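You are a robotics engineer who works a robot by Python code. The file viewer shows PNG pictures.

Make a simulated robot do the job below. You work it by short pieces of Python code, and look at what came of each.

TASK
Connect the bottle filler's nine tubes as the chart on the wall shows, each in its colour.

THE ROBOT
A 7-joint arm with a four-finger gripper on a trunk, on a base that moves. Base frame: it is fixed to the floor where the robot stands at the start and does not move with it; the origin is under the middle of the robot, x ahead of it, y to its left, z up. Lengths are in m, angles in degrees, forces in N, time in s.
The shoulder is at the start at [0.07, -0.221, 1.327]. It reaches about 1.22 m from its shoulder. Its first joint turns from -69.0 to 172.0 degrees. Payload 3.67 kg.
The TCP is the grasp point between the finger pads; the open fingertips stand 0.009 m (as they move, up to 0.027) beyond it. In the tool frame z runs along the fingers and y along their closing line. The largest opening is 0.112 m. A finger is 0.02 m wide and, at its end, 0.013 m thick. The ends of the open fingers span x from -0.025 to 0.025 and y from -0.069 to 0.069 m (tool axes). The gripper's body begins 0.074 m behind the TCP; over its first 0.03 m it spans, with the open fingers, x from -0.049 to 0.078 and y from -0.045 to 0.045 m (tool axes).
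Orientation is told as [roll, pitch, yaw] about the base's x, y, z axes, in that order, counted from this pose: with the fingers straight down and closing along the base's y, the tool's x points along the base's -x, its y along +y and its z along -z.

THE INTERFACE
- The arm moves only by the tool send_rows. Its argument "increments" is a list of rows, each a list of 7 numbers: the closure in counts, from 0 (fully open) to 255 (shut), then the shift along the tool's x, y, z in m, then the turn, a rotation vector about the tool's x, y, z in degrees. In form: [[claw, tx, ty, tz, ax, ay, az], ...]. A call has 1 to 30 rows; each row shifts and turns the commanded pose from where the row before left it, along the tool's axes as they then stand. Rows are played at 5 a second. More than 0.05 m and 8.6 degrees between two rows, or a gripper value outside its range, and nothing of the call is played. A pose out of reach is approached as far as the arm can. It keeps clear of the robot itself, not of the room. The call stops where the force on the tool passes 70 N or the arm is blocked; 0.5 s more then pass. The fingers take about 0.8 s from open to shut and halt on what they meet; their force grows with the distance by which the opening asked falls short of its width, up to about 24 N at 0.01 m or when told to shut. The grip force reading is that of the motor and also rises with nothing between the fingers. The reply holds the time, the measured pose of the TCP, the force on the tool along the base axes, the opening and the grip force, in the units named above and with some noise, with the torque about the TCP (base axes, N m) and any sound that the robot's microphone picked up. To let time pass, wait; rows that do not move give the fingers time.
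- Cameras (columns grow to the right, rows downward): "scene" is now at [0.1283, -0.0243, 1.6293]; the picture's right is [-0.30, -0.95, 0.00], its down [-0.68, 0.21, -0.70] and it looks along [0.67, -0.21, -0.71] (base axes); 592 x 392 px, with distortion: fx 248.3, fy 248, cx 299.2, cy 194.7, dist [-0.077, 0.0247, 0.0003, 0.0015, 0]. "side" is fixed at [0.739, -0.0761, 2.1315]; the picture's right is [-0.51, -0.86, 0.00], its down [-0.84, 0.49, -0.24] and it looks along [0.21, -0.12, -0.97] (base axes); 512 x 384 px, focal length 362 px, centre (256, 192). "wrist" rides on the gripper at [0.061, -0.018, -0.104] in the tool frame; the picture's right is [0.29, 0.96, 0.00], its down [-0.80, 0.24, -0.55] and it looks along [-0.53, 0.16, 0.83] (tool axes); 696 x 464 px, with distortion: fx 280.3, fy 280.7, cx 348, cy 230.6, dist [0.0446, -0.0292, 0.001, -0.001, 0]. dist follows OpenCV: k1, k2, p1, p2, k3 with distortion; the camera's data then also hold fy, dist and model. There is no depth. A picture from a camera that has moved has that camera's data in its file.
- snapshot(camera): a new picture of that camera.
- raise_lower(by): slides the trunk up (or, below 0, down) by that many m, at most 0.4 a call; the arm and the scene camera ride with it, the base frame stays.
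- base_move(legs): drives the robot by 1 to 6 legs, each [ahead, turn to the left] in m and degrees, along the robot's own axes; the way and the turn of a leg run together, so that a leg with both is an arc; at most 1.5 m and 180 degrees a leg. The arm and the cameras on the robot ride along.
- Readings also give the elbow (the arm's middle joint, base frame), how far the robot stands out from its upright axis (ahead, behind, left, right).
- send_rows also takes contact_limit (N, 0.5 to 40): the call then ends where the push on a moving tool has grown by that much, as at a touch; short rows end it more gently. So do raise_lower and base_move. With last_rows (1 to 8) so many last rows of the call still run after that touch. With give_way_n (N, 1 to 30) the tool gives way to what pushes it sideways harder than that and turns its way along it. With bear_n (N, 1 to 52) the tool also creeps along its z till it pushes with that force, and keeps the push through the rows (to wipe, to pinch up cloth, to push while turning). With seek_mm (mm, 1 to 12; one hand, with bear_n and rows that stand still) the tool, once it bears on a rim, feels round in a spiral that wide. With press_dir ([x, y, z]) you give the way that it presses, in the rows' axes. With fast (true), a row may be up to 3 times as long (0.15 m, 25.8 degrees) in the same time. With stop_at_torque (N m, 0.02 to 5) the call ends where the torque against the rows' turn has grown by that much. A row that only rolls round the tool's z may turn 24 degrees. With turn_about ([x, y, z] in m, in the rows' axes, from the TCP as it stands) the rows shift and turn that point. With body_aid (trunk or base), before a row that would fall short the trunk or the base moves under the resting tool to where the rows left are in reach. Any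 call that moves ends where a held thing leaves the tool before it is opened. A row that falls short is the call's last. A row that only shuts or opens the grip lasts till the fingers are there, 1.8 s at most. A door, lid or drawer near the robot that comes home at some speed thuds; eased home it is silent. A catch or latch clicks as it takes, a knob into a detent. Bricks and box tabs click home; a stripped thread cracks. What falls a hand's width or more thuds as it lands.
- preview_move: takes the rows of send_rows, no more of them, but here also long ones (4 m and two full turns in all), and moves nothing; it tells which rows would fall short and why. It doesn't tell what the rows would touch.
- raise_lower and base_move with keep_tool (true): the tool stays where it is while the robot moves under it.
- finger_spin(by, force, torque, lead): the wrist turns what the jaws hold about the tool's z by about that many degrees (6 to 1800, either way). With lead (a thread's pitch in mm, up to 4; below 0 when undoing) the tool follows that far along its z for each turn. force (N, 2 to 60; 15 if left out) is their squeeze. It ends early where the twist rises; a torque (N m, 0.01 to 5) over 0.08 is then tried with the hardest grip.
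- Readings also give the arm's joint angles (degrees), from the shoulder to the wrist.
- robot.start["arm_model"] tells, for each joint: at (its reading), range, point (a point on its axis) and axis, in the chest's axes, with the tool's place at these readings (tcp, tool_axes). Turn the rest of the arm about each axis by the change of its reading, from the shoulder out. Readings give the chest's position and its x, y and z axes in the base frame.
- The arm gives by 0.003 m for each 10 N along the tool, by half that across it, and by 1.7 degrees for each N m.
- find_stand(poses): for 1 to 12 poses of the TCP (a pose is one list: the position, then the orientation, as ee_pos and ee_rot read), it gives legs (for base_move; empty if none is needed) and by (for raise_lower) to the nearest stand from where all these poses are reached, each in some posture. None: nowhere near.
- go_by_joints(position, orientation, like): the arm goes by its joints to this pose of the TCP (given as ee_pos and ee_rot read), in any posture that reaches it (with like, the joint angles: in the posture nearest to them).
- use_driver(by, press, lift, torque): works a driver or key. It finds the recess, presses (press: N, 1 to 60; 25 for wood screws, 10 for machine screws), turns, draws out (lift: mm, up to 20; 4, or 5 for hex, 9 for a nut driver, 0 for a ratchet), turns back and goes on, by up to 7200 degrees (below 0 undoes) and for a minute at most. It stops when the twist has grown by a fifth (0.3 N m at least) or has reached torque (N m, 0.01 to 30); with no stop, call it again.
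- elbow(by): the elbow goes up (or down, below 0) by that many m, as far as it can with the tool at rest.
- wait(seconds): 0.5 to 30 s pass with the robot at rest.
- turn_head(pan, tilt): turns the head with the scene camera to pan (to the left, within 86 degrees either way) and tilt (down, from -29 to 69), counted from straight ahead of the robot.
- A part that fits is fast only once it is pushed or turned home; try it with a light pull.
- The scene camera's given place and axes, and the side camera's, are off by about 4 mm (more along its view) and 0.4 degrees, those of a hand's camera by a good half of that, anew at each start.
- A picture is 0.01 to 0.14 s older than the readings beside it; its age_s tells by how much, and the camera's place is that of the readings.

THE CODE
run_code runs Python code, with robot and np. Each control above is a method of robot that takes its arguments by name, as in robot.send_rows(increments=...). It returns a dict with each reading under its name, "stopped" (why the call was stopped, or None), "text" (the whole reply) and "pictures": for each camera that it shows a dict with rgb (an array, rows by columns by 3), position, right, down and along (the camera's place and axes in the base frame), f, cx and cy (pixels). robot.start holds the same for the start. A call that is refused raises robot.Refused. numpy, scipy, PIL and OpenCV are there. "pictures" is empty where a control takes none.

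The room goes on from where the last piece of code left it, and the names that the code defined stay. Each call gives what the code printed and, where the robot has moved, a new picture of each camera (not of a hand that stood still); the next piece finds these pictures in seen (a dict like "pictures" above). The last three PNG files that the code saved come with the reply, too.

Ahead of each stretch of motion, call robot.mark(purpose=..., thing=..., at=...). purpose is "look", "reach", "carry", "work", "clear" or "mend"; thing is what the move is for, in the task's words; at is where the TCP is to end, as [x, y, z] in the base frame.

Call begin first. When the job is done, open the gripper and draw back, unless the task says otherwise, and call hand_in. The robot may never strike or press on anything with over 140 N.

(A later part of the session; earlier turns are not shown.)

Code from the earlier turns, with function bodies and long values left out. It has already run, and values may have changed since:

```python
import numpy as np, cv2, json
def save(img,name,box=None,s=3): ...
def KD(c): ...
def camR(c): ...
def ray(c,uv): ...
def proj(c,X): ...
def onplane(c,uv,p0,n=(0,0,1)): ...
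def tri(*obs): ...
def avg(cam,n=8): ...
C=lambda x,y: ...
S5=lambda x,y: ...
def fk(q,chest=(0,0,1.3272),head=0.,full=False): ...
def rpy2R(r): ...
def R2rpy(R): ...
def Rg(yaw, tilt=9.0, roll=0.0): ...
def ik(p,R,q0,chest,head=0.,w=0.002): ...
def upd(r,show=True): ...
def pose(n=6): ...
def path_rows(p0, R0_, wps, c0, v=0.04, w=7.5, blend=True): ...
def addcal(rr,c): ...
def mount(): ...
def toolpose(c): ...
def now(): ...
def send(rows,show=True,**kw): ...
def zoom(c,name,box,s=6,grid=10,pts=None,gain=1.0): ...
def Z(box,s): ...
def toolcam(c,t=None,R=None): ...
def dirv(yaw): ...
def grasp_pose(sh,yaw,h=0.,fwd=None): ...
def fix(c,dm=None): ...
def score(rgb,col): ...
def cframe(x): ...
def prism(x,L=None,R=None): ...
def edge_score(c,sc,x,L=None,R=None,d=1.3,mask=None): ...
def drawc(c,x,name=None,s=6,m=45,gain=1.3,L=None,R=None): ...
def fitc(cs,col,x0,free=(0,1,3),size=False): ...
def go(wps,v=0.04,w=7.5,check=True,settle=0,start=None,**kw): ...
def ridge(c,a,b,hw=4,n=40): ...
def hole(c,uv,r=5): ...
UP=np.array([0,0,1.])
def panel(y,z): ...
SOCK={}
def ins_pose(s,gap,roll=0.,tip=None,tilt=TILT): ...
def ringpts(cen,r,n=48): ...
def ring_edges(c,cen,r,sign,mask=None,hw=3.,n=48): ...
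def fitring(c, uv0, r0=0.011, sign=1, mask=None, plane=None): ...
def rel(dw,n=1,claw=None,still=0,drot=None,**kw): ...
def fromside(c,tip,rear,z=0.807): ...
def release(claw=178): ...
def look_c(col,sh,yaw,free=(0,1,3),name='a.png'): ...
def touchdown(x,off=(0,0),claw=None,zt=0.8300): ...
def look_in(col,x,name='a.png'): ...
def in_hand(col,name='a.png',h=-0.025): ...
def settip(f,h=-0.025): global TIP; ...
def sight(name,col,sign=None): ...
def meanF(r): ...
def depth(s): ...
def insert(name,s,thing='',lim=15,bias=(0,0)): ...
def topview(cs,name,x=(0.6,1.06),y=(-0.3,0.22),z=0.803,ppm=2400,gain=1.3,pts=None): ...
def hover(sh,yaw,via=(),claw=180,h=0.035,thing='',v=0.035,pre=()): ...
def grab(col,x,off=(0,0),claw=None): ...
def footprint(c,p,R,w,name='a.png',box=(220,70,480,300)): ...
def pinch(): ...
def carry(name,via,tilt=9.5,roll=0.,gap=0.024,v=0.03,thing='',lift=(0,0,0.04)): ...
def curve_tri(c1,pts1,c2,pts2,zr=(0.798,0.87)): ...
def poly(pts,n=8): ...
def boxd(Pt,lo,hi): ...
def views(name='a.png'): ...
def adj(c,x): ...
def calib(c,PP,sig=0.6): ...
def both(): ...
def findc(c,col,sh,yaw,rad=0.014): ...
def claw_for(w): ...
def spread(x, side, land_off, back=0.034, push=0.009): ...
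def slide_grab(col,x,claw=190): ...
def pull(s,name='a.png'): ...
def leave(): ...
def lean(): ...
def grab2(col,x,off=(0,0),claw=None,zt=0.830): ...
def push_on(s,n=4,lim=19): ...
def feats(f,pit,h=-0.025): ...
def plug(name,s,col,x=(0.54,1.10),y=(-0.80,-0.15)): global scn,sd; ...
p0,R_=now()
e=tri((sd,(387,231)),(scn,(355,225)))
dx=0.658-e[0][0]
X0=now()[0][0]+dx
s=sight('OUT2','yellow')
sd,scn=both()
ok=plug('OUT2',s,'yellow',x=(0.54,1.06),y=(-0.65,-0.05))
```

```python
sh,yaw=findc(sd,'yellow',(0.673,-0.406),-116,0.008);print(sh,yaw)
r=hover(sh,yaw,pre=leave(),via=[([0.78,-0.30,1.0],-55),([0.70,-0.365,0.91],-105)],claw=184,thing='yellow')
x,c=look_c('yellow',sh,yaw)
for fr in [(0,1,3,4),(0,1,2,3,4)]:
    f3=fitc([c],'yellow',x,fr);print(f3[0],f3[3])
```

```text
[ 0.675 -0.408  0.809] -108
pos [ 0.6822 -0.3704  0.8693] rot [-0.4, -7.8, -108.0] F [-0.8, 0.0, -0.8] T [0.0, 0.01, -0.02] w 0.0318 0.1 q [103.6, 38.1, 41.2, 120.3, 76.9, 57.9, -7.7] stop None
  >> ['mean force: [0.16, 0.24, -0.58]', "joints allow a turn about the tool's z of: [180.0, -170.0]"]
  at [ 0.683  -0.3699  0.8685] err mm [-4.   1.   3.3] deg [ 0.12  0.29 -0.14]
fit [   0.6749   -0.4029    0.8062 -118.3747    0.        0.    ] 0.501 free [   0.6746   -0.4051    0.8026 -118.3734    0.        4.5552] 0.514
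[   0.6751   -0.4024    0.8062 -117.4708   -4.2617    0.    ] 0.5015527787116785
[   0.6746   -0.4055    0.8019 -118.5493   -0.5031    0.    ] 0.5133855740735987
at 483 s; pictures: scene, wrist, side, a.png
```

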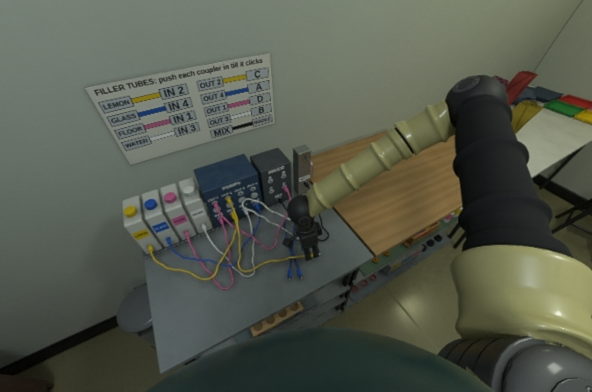

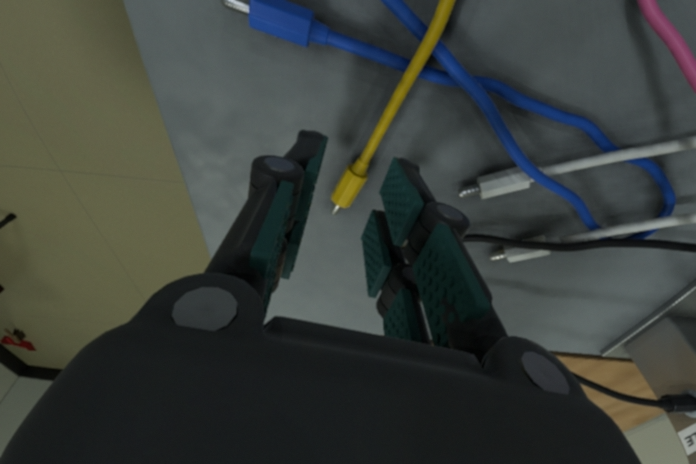

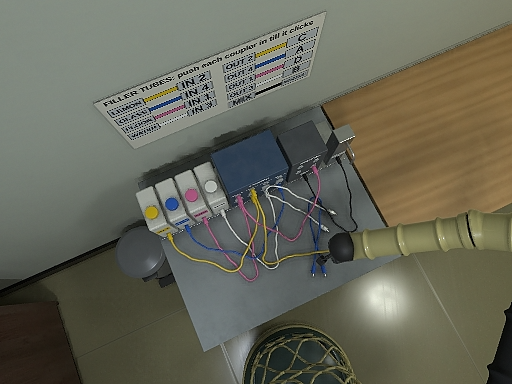

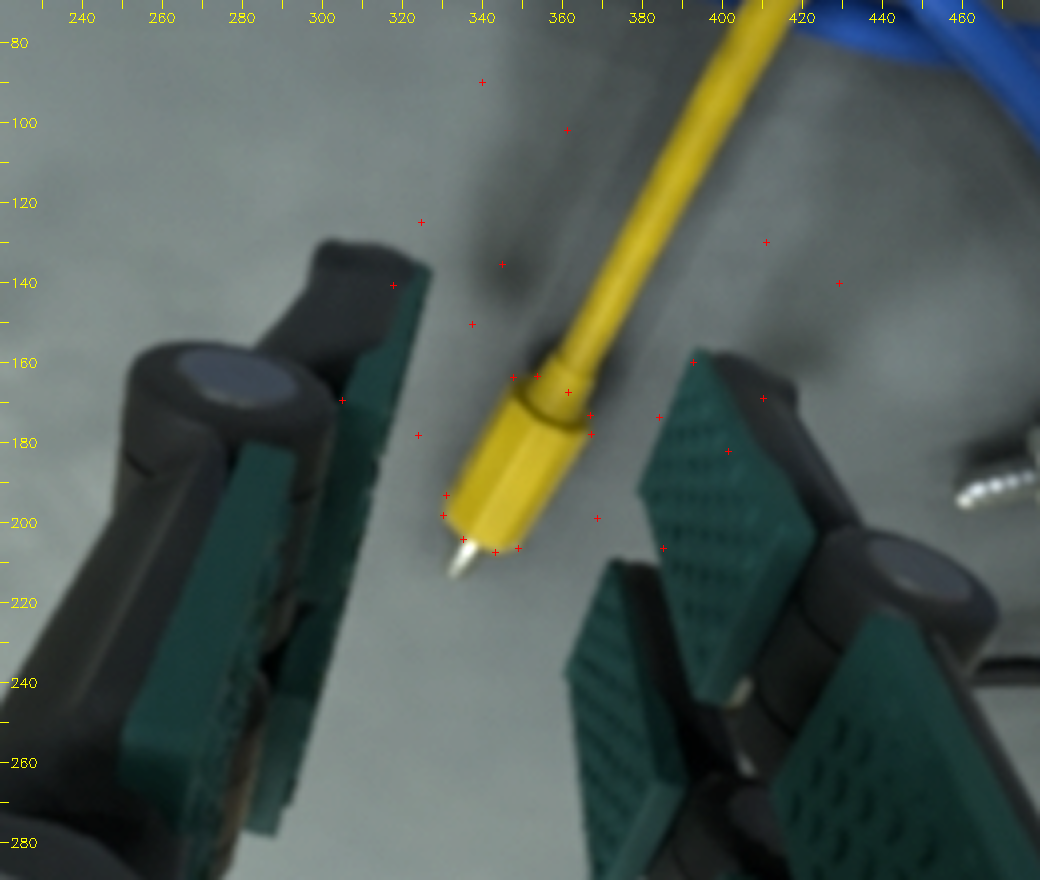

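```python
f,w,c=grab('yellow',x,(0.001,0))
```

```text
at [ 0.6927 -0.3699  0.8375] err mm [-0.3 -0.4  0.5] deg [-0.14  0.04  0.18]
pos [ 0.6936 -0.3713  0.8304] rot [0.0, -7.9, -118.1] F [-0.6, 0.0, 0.7] T [0.04, -0.01, -0.02] w 0.0318 0.0 q [99.4, 36.8, 42.1, 116.1, 76.6, 57.0, 0.9] stop stopped in row 7: the force on the tool changed by as much as was asked; the commanded pose now lies on the row's line, as far along as the tool got
  >> ["joints allow a turn about the tool's z of: [180.0, -170.0]", "stopped in row 7: the force on the tool changed by as much as was asked; the commanded pose now lies on the row's line, as far along as the tool got"]
  at [ 0.6936 -0.3706  0.8303] err mm [ 0.7 -1.2  5.3] deg [-0.03 -0.05  0.25]
width 0.0146 24.2 z 0.8302703958482972 0.8317
shoulder fwd mm 37.6
at 488 s; pictures: scene, wrist, side, g.png
```

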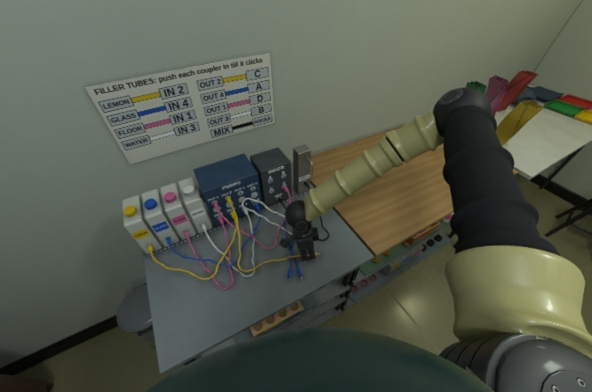

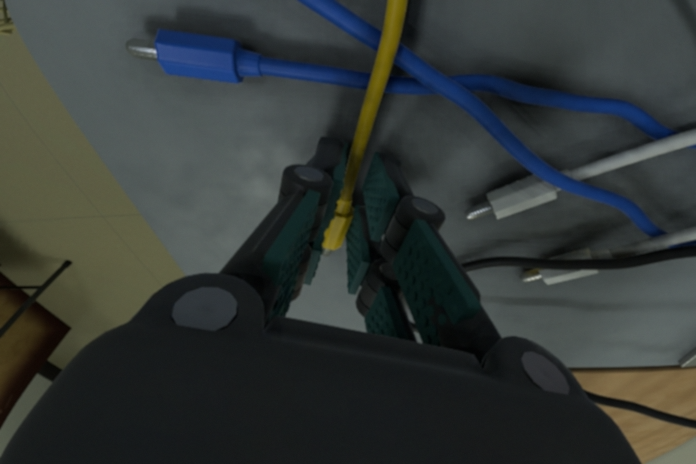

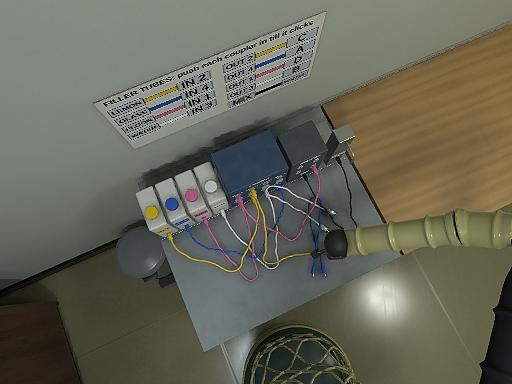

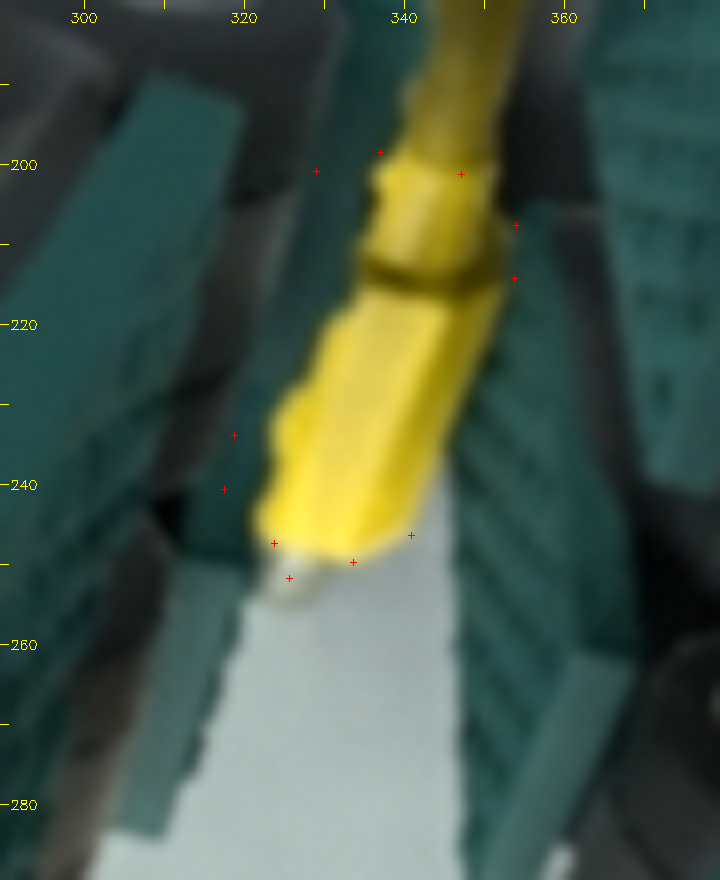

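```python
settip(0.0376,-0.0256)
r=carry('C',via=[([0.74,-0.38,0.97],-80),([0.84,-0.385,0.975],None)],thing='yellow',tilt=11)
s=sight('C','yellow')
```

```text
pos [ 0.909  -0.388   0.9131] rot [0.1, -11.1, -6.8] F [-0.5, 0.6, -0.6] T [0.01, -0.04, -0.01] w 0.0137 24.1 q [104.5, 30.7, 45.7, 97.8, 88.2, 45.4, -125.1] stop None
  >> ['mean force: [0.33, -0.11, -0.4]', "joints allow a turn about the tool's z of: [300.0, -40.0]"]
  at [ 0.9084 -0.3884  0.913 ] err mm [-2.2  1.4 -2. ] deg [ 0.18 -0.24 -0.2 ]
shoulder fwd mm 36.8
C seen [ 0.9857 -0.4004  0.8922] r 11.36 24 vs stored [-1.6  0.2] tip-socket [-26.2   2.7  -2. ]
at 492 s; pictures: scene, wrist, side, a.png
```

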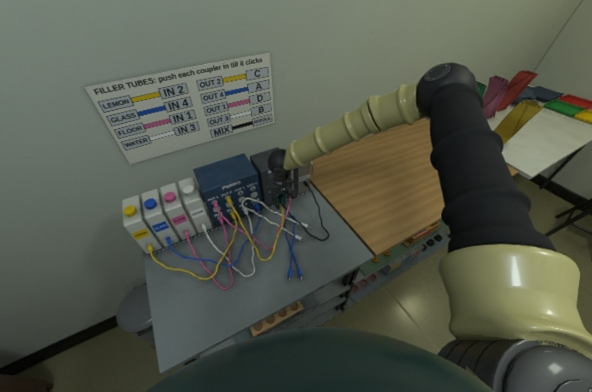

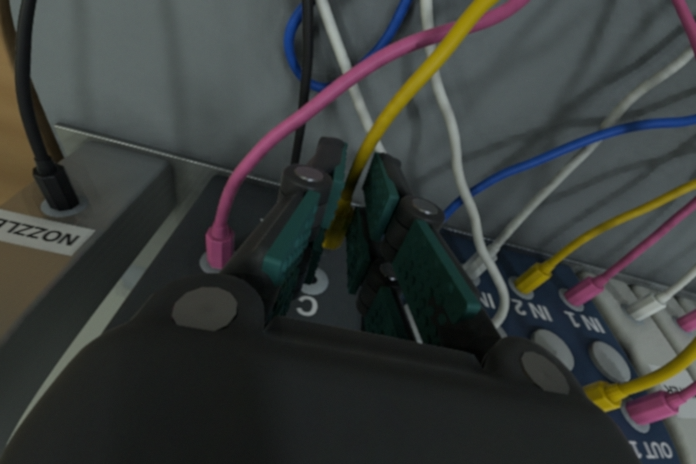

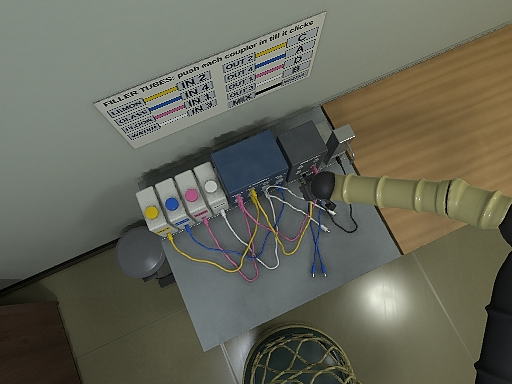

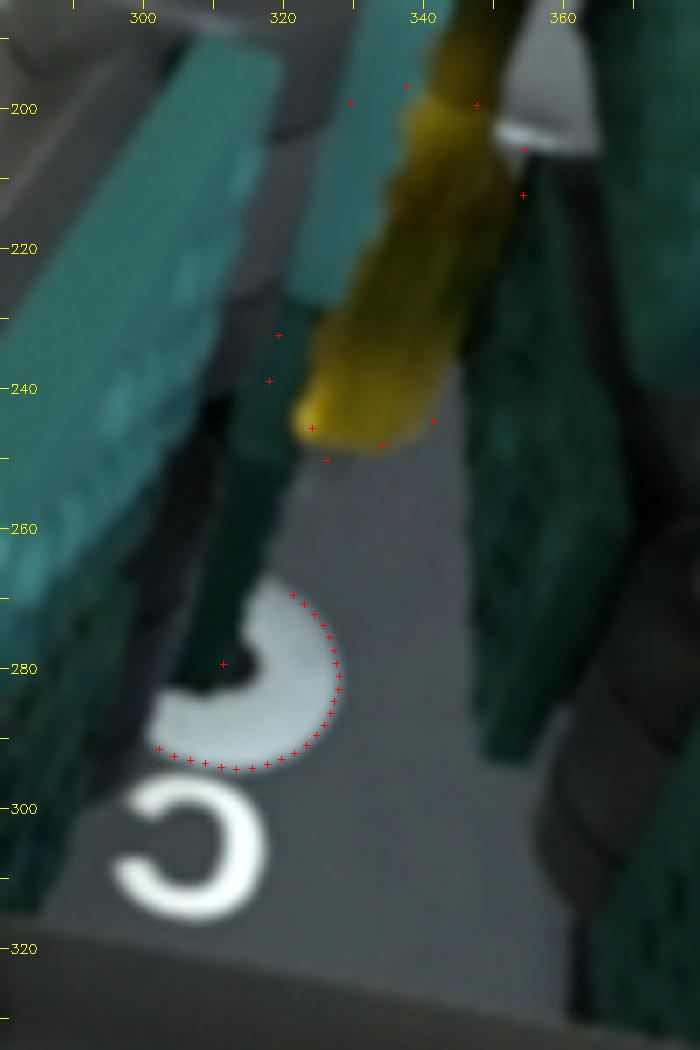

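```python
ok=plug('C',s,'yellow',x=(0.56,1.06),y=(-0.62,-0.12));print(ok)
```

```text
pos [ 0.9487 -0.3963  0.915 ] rot [-0.5, -10.7, -6.7] F [-3.5, -1.3, 0.2] T [-0.02, 0.06, -0.07] w 0.0137 24.0 q [102.8, 28.3, 47.5, 91.0, 93.0, 47.1, -130.9] stop stopped in row 12: the force on the tool changed by as much as was asked; the commanded pose now lies on the row's line, as far along as the tool got
  >> ["joints allow a turn about the tool's z of: [340.0, -40.0]", 'heard: snap', "stopped in row 12: the force on the tool changed by as much as was asked; the commanded pose now lies on the row's line, as far along as the tool got"]
depth [15.3  0.5 -1.8]
pull [ 5.63   -1.2411 -2.39  ] depth [15.1 -0.9 -0.3] []
True
at 497 s; pictures: scene, wrist, side, a.png, b.png
```

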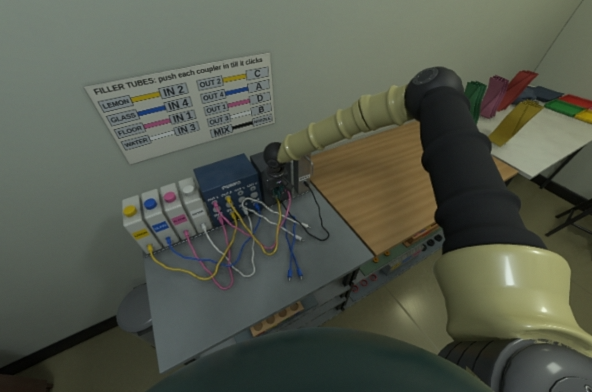

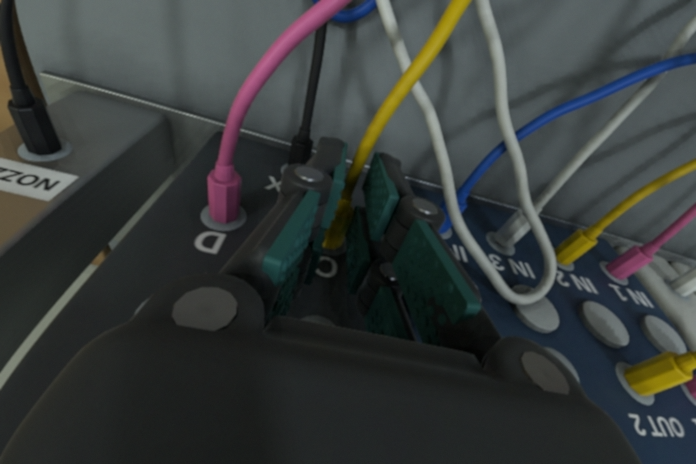

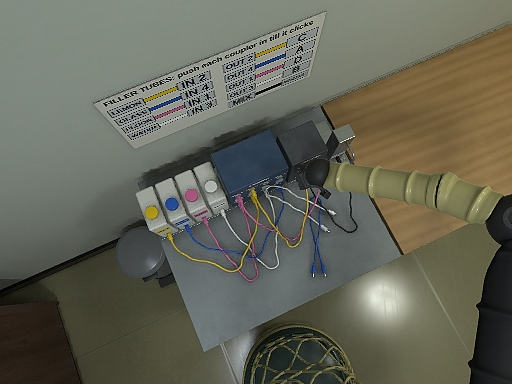

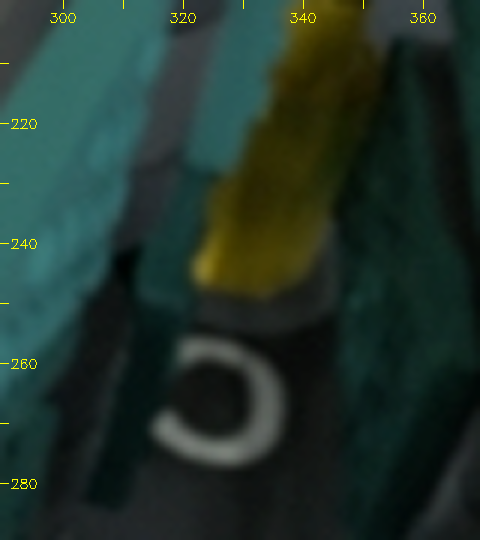

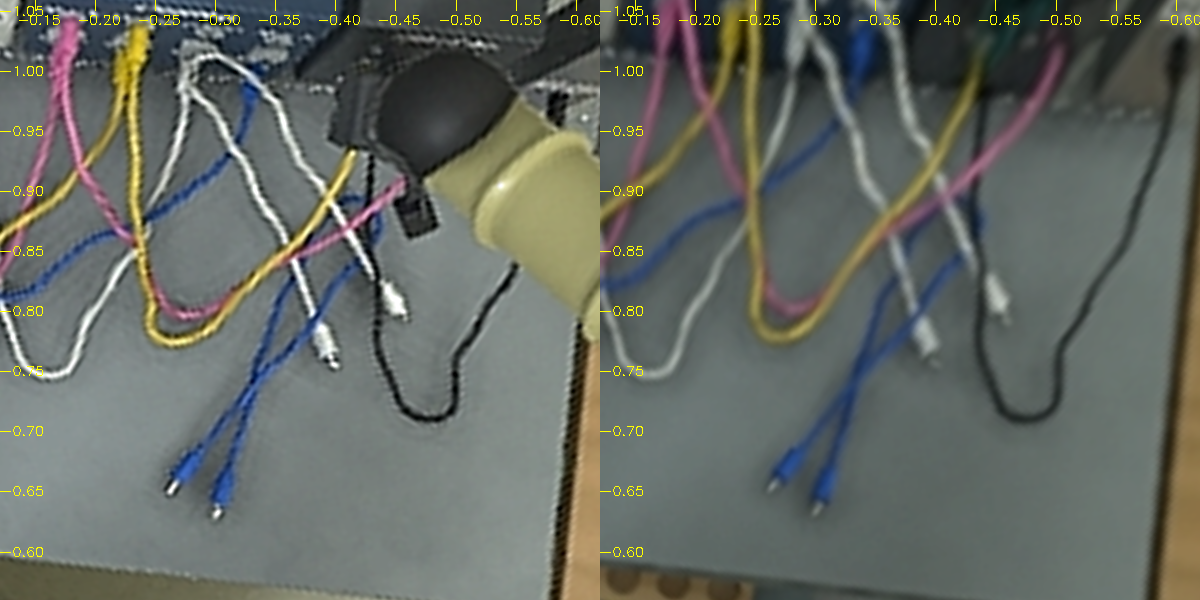

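```python
sh,yaw=findc(sd,'blue',(0.656,-0.267),-214,0.008);print(sh,yaw,findc(sd,'blue',(0.637,-0.302),-195,0.008))
r=hover(sh,yaw,pre=leave(),via=[([0.78,-0.34,0.99],-90),([0.70,-0.30,0.92],-180)],claw=190,thing='blue')
x,c=look_c('blue',sh,yaw)
```

```text
[ 0.66  -0.267  0.809] -214 (array([ 0.641, -0.302,  0.809]), -195)
pos [ 0.6899 -0.2874  0.8663] rot [0.4, -8.0, 146.6] F [0.8, -0.6, -0.2] T [0.01, -0.03, -0.02] w 0.0291 0.0 q [105.9, 30.0, 38.6, 118.5, 92.5, 45.1, 92.8] stop None
  >> ['mean force: [-0.09, -0.14, -0.17]', "joints allow a turn about the tool's z of: [80.0, -260.0]"]
  at [ 0.6893 -0.2876  0.8651] err mm [-3.   1.2 -0.1] deg [-0.38  0.39  0.44]
fit [   0.6616   -0.266     0.8062 -218.8813    0.        0.    ] 0.514 free [   0.6592   -0.2651    0.8024 -218.7136    0.       12.146 ] 0.56
at 507 s; pictures: scene, wrist, side, a.png
```

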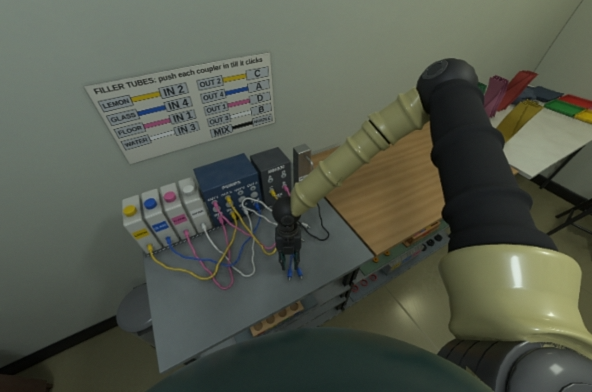

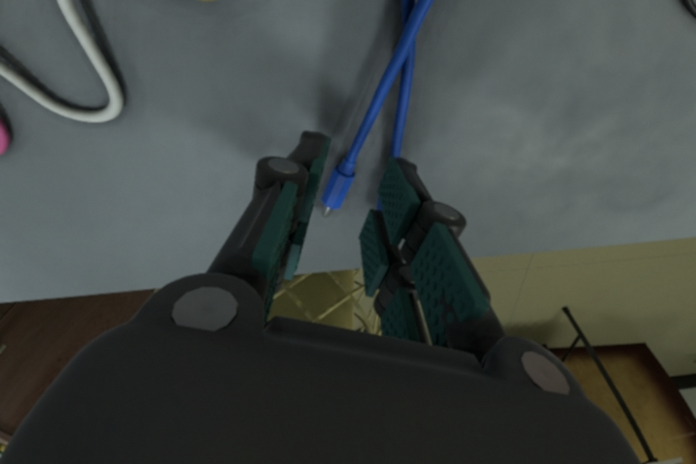

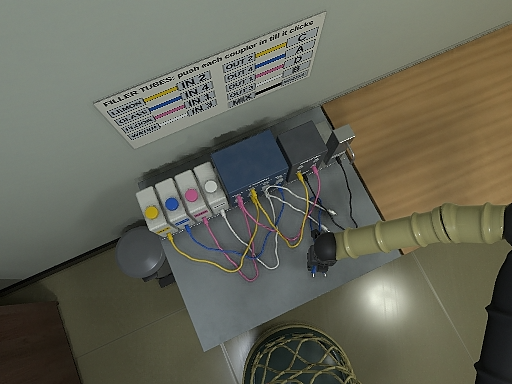

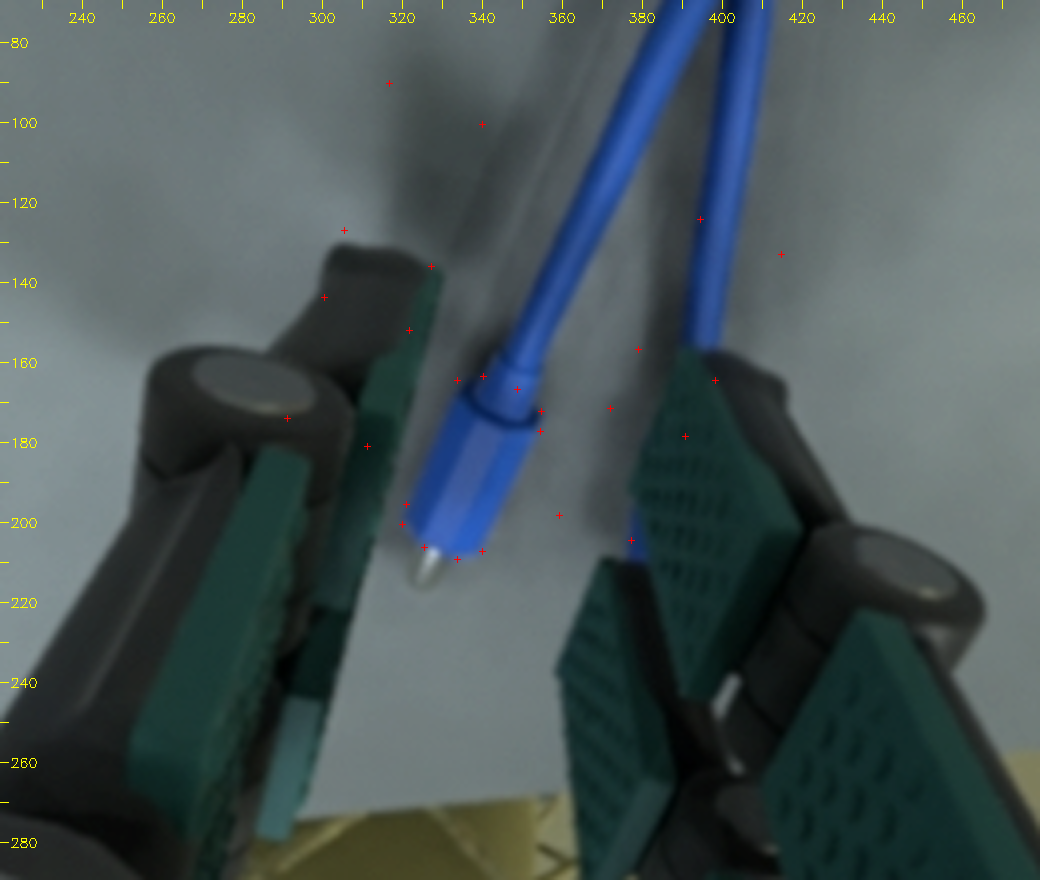

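```python
f,w,c=grab('blue',x,(0.0015,-0.0005),claw=205)
```

```text
at [ 0.6901 -0.2915  0.8371] err mm [-1.1 -2.4  0.1] deg [ 0.04 -0.23 -0.19]
pos [ 0.6899 -0.2918  0.8369] rot [-0.2, -7.7, 141.1] F [-1.0, 0.6, 3.7] T [-0.04, -0.03, -0.02] w 0.0221 0.0 q [103.3, 29.8, 37.6, 116.8, 89.5, 42.4, 99.0] stop stopped in row 4: the force on the tool changed by as much as was asked; the commanded pose now lies on the row's line, as far along as the tool got
  >> ["joints allow a turn about the tool's z of: [70.0, -270.0]", "stopped in row 4: the force on the tool changed by as much as was asked; the commanded pose now lies on the row's line, as far along as the tool got"]
  at [ 0.6893 -0.2915  0.8363] err mm [-1.8 -2.3 11.3] deg [ 0.07 -0.35 -0.11]
width 0.005 23.2 z 0.8362641735801147 0.8369
shoulder fwd mm 32.6
at 510 s; pictures: scene, wrist, side, g.png
```

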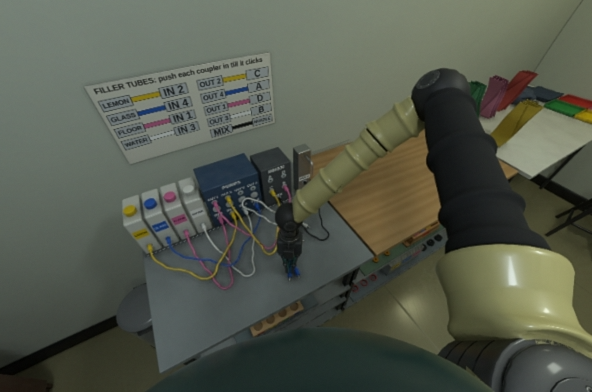

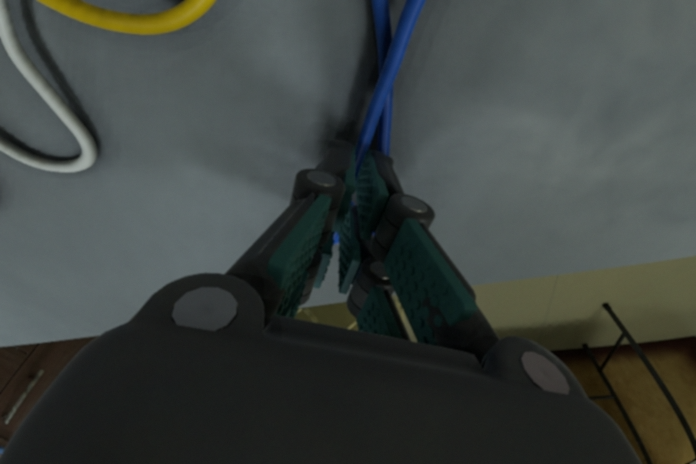

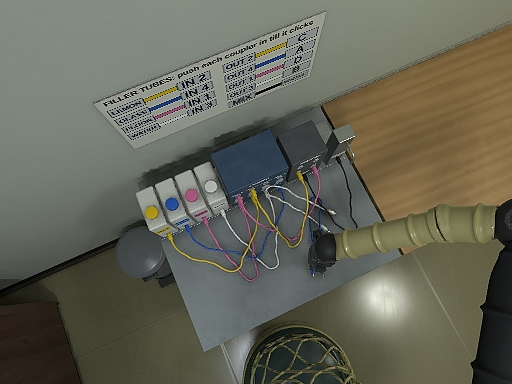

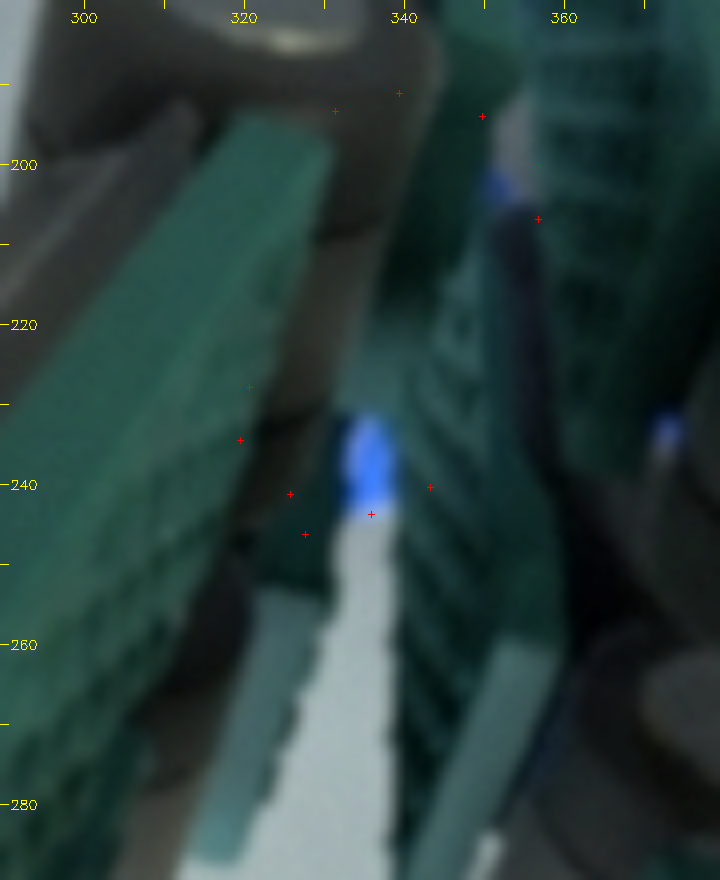

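```python
robot.mark(purpose='mend',thing='blue tube coupler, missed grip',at=[0.690,-0.289,0.830])
p0,R_=now();t=R_.T@(UP*0.005)
r=send([[205]+[float(a) for a in t*0.4]+[0,0,0],[185]+[float(a) for a in t]+[0,0,0],[185]+[float(a) for a in t]+[0,0,0],[185,0,0,0,0,0,0],[185,0,0,0,0,0,0]])
x,c=look_c('blue',x[:3],x[3])
d=dirv(x[3]);l=np.cross(UP,d);print(now()[0])
```

```text
pos [ 0.6894 -0.29    0.849 ] rot [-0.3, -7.8, 141.1] F [-0.5, 0.3, 0.2] T [0.0, 0.03, 0.02] w 0.031 0.0 q [104.4, 30.1, 38.0, 117.6, 90.5, 43.0, 98.6] stop None
  >> ['mean force: [-0.31, -0.18, -0.13]', "joints allow a turn about the tool's z of: [120.0, -270.0]"]
fit [   0.6594   -0.2664    0.8062 -219.077     0.        0.    ] 0.506 free [   0.6574   -0.2657    0.8032 -218.6557    0.        9.8118] 0.549
[ 0.6896 -0.2909  0.8485]
at 511 s; pictures: scene, wrist, side, a.png
```

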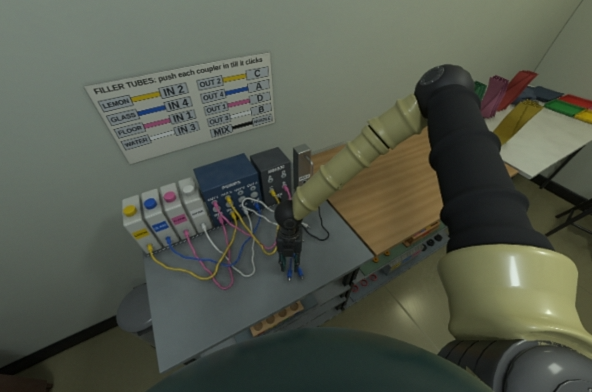

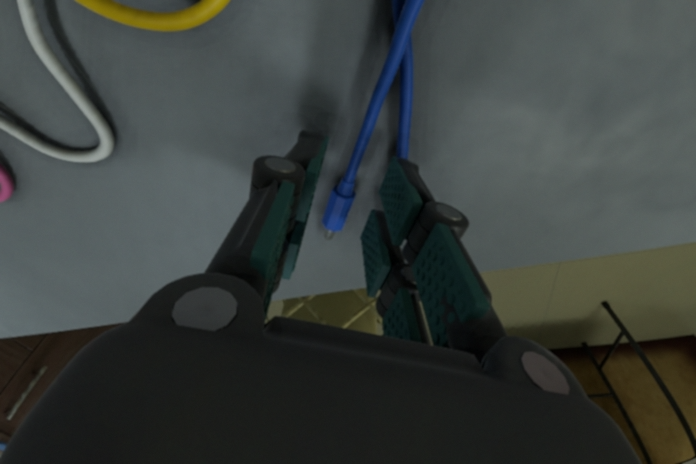

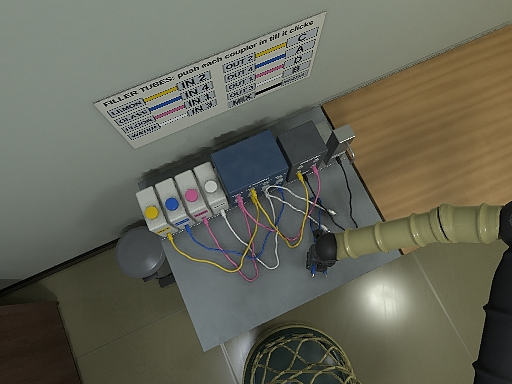

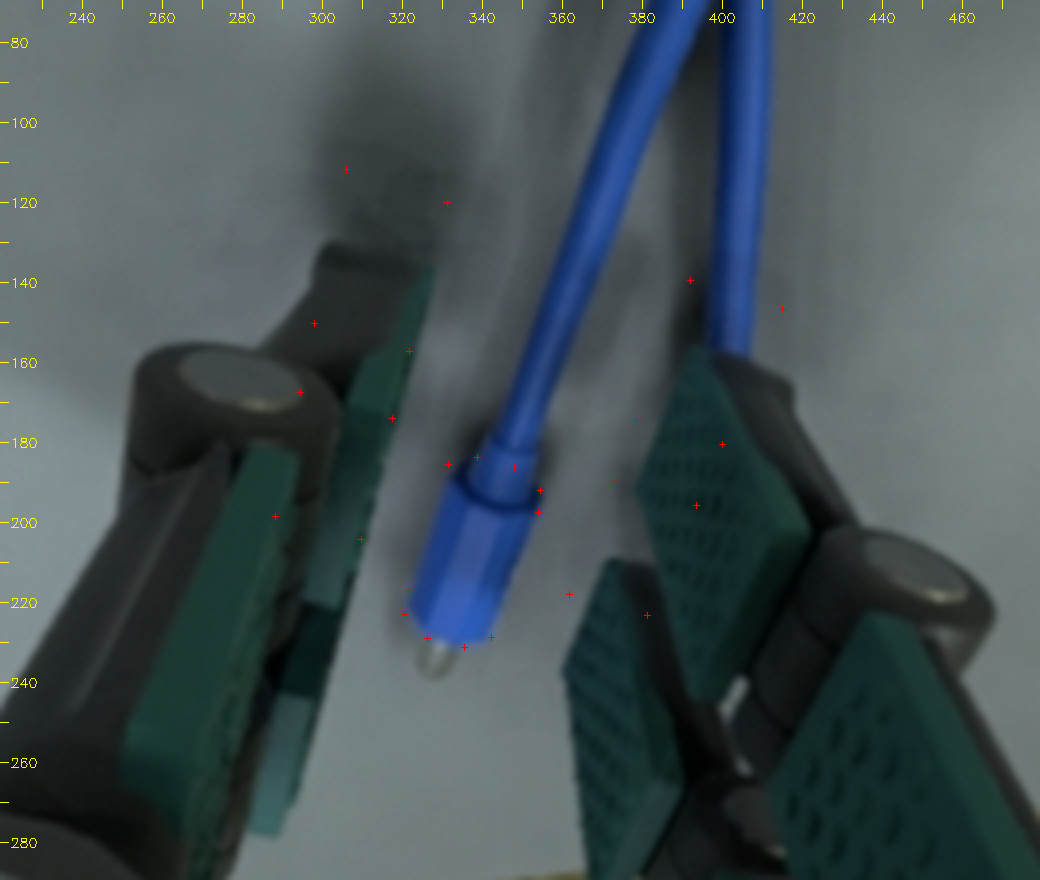

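```python
for uv in [(406,80),(405,110),(404,135),(403,155)]:
    X=onplane(c,uv,0.8035);print(uv,(((X-x[:3])@np.c_[d,l])*1000).round(1))
touchdown(x,(0.026,-0.0015),claw=202)
p0,R_=now();assert p0[2]<0.8328,'high'
t=R_.T@(l*0.008+UP*0.0004)
r=send([[claw_for(0.032)]+[float(a) for a in t/2]+[0,0,0],[claw_for(0.042)]+[float(a) for a in t/2]+[0,0,0],[claw_for(0.042),0,0,0,0,0,0]],show=False)
p,R=grasp_pose(x,x[3]);p[2]=p0[2]+0.0004
r=go([(p+d*0.022,R,197),(p,R,197)],v=0.008,settle=2)
x2=look_in('blue',x)
```

```text
(406, 80) [-88.4  10.9]
(405, 110) [-76.6  15.8]
(404, 135) [-65.4  20.4]
(403, 155) [-55.3  24.3]
  at [ 0.6708 -0.274   0.8372] err mm [ 0.4 -0.5  0.2] deg [-0.16 -0.04  0.06]
pos [ 0.6713 -0.2748  0.8306] rot [0.0, -7.8, 141.1] F [-0.6, 1.3, 3.1] T [0.01, 0.01, 0.02] w 0.023 0.0 q [102.8, 28.4, 37.2, 118.9, 86.4, 41.7, 103.9] stop stopped in row 6: the force on the tool changed by as much as was asked; the commanded pose now lies on the row's line, as far along as the tool got
  >> ["joints allow a turn about the tool's z of: [70.0, -270.0]", "stopped in row 6: the force on the tool changed by as much as was asked; the commanded pose now lies on the row's line, as far along as the tool got"]
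  at [ 0.6719 -0.2727  0.8299] err mm [1.4 0.8 4.9] deg [-0.13 -0.05  0.14]
pos [ 0.6913 -0.2909  0.8298] rot [-0.1, -7.9, 141.1] F [-0.2, -0.5, 0.6] T [-0.01, -0.01, 0.0] w 0.0253 0.0 q [102.9, 29.4, 37.4, 116.2, 89.7, 42.1, 98.8] stop None
  >> ['mean force: [-0.12, -0.3, 0.26]', "joints allow a turn about the tool's z of: [70.0, -270.0]"]
  at [ 0.6901 -0.2909  0.83  ] err mm [ 0.4  0.1 -0.4] deg [-0.03 -0.06  0.18]
in hand: fwd,left,up [ 41.4  -0.1 -24.5] dyaw -0.6 0.52
at 517 s; pictures: scene, wrist, side, a.png
```

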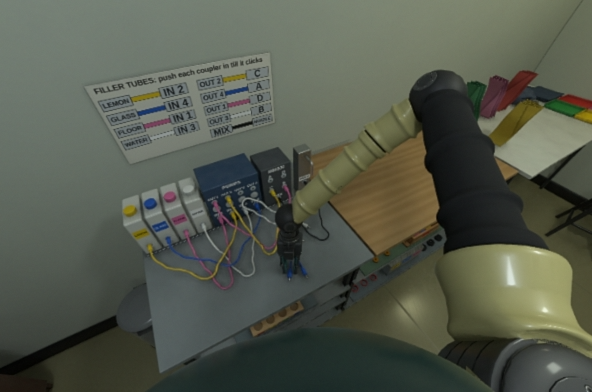

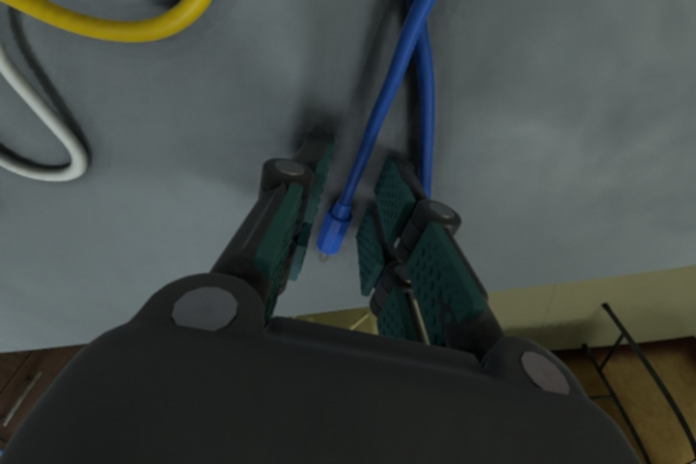

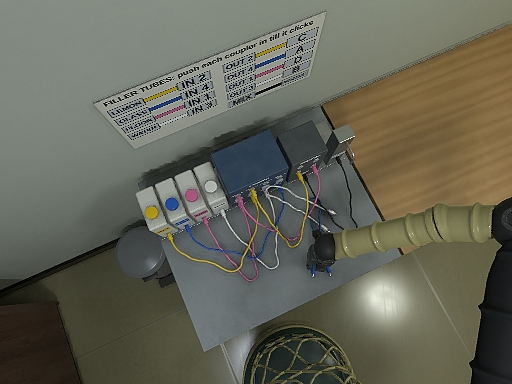

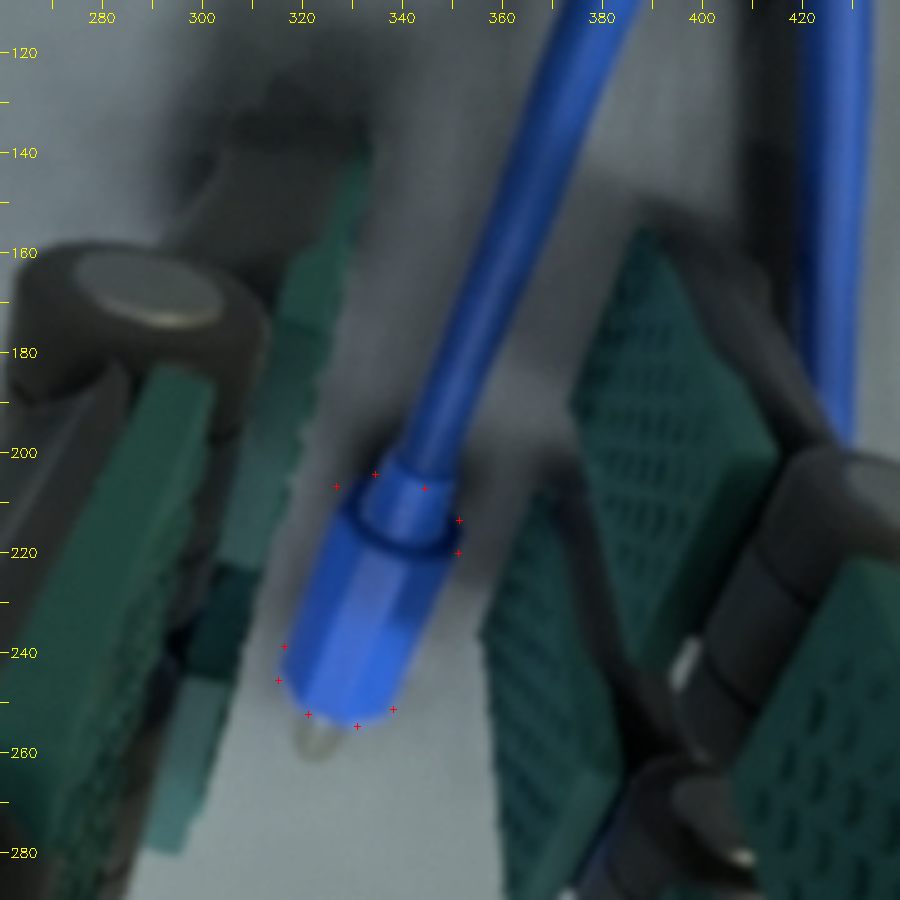

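```python
p0,R_=now();t=R_.T@(d*0.003)
r=send([[197]+[float(a) for a in t]+[0,0,0],[255,0,0,0,0,0,0],[255,0,0,0,0,0,0]],show=False);print(r['width'],r['ee_pos'])
f,c=in_hand('blue','g.png');settip(f)
```

```text
0.0141 [0.6886, -0.2895, 0.83]
shoulder fwd mm 39.4
at 518 s; pictures: scene, wrist, side, g.png
```

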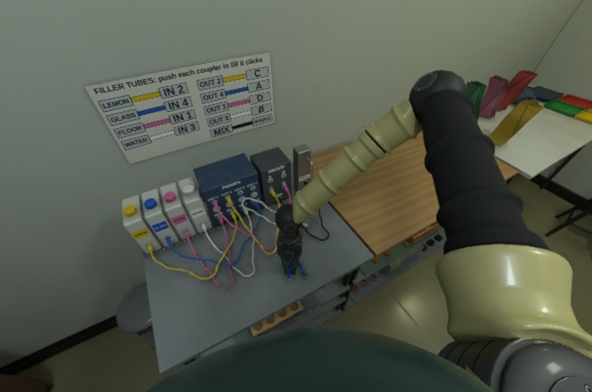

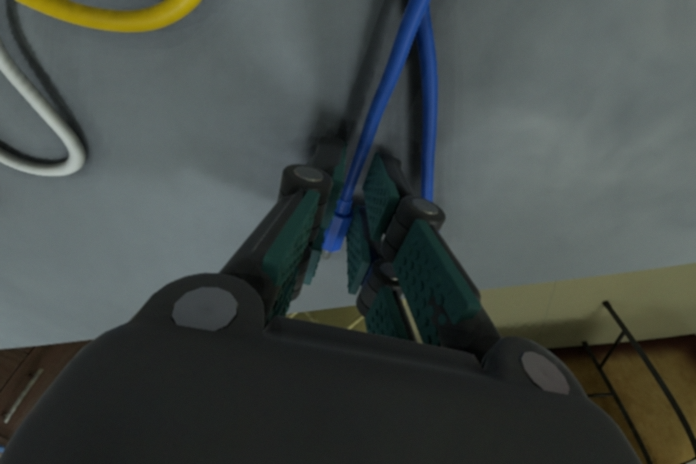

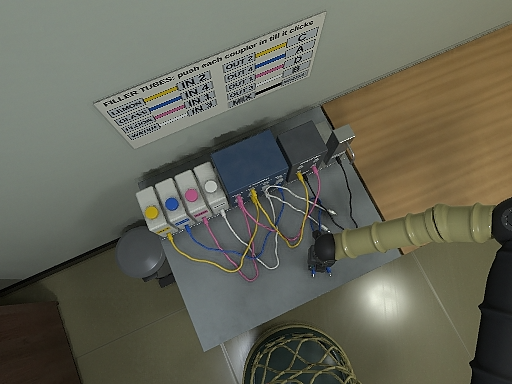

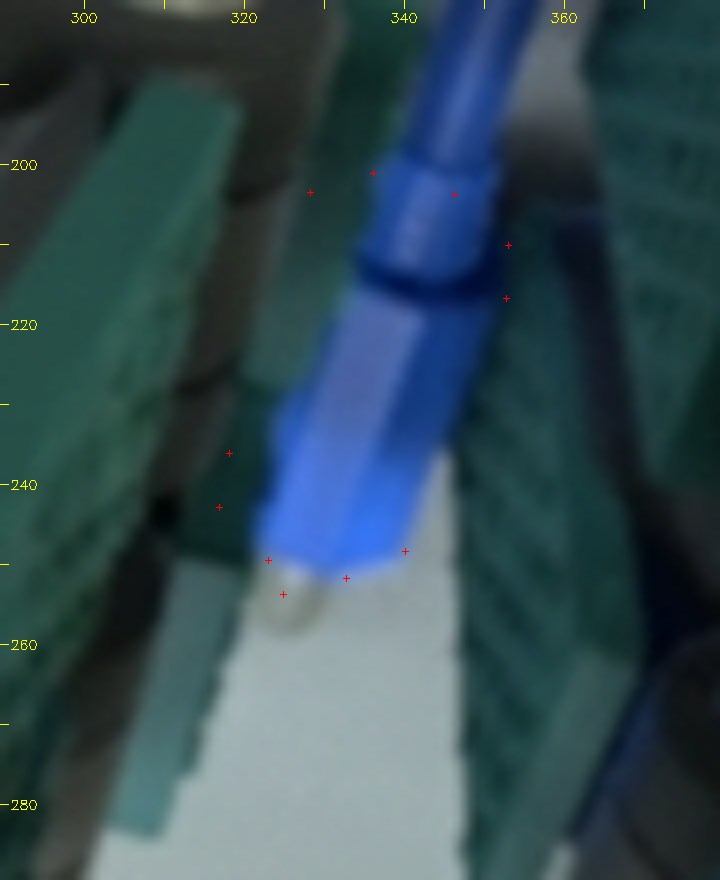

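```python
robot.mark(purpose='carry',thing='blue tube coupler to OUT4',at=[float(a) for a in ins_pose(SOCK['OUT4'],-0.013,tilt=8.5)[0]])
p0,R_=now()
r=go([(p0+UP*0.04+d*0.005,R_,255),(np.array([0.615,-0.275,0.93]),Rg(-200,8),255),(np.array([0.62,-0.31,1.06]),Rg(-160,8),255)],v=0.022,settle=1)
sd,scn=both();topview([sd,scn],'b.png',x=(0.50,1.06),y=(-0.62,-0.12),ppm=1400)
```

```text
pos [ 0.62   -0.3111  1.0625] rot [0.0, -7.8, -160.2] F [0.2, 0.7, -0.4] T [-0.04, 0.03, -0.03] w 0.0141 23.7 q [127.0, 38.5, 41.1, 134.2, 102.4, 60.1, 39.9] stop None
  >> ["joints allow a turn about the tool's z of: [180.0, -210.0]"]
  at [ 0.6205 -0.3109  1.0609] err mm [ 0.5 -0.9  0.9] deg [-0.03 -0.25 -0.36]
at 522 s; pictures: scene, wrist, side, b.png
```

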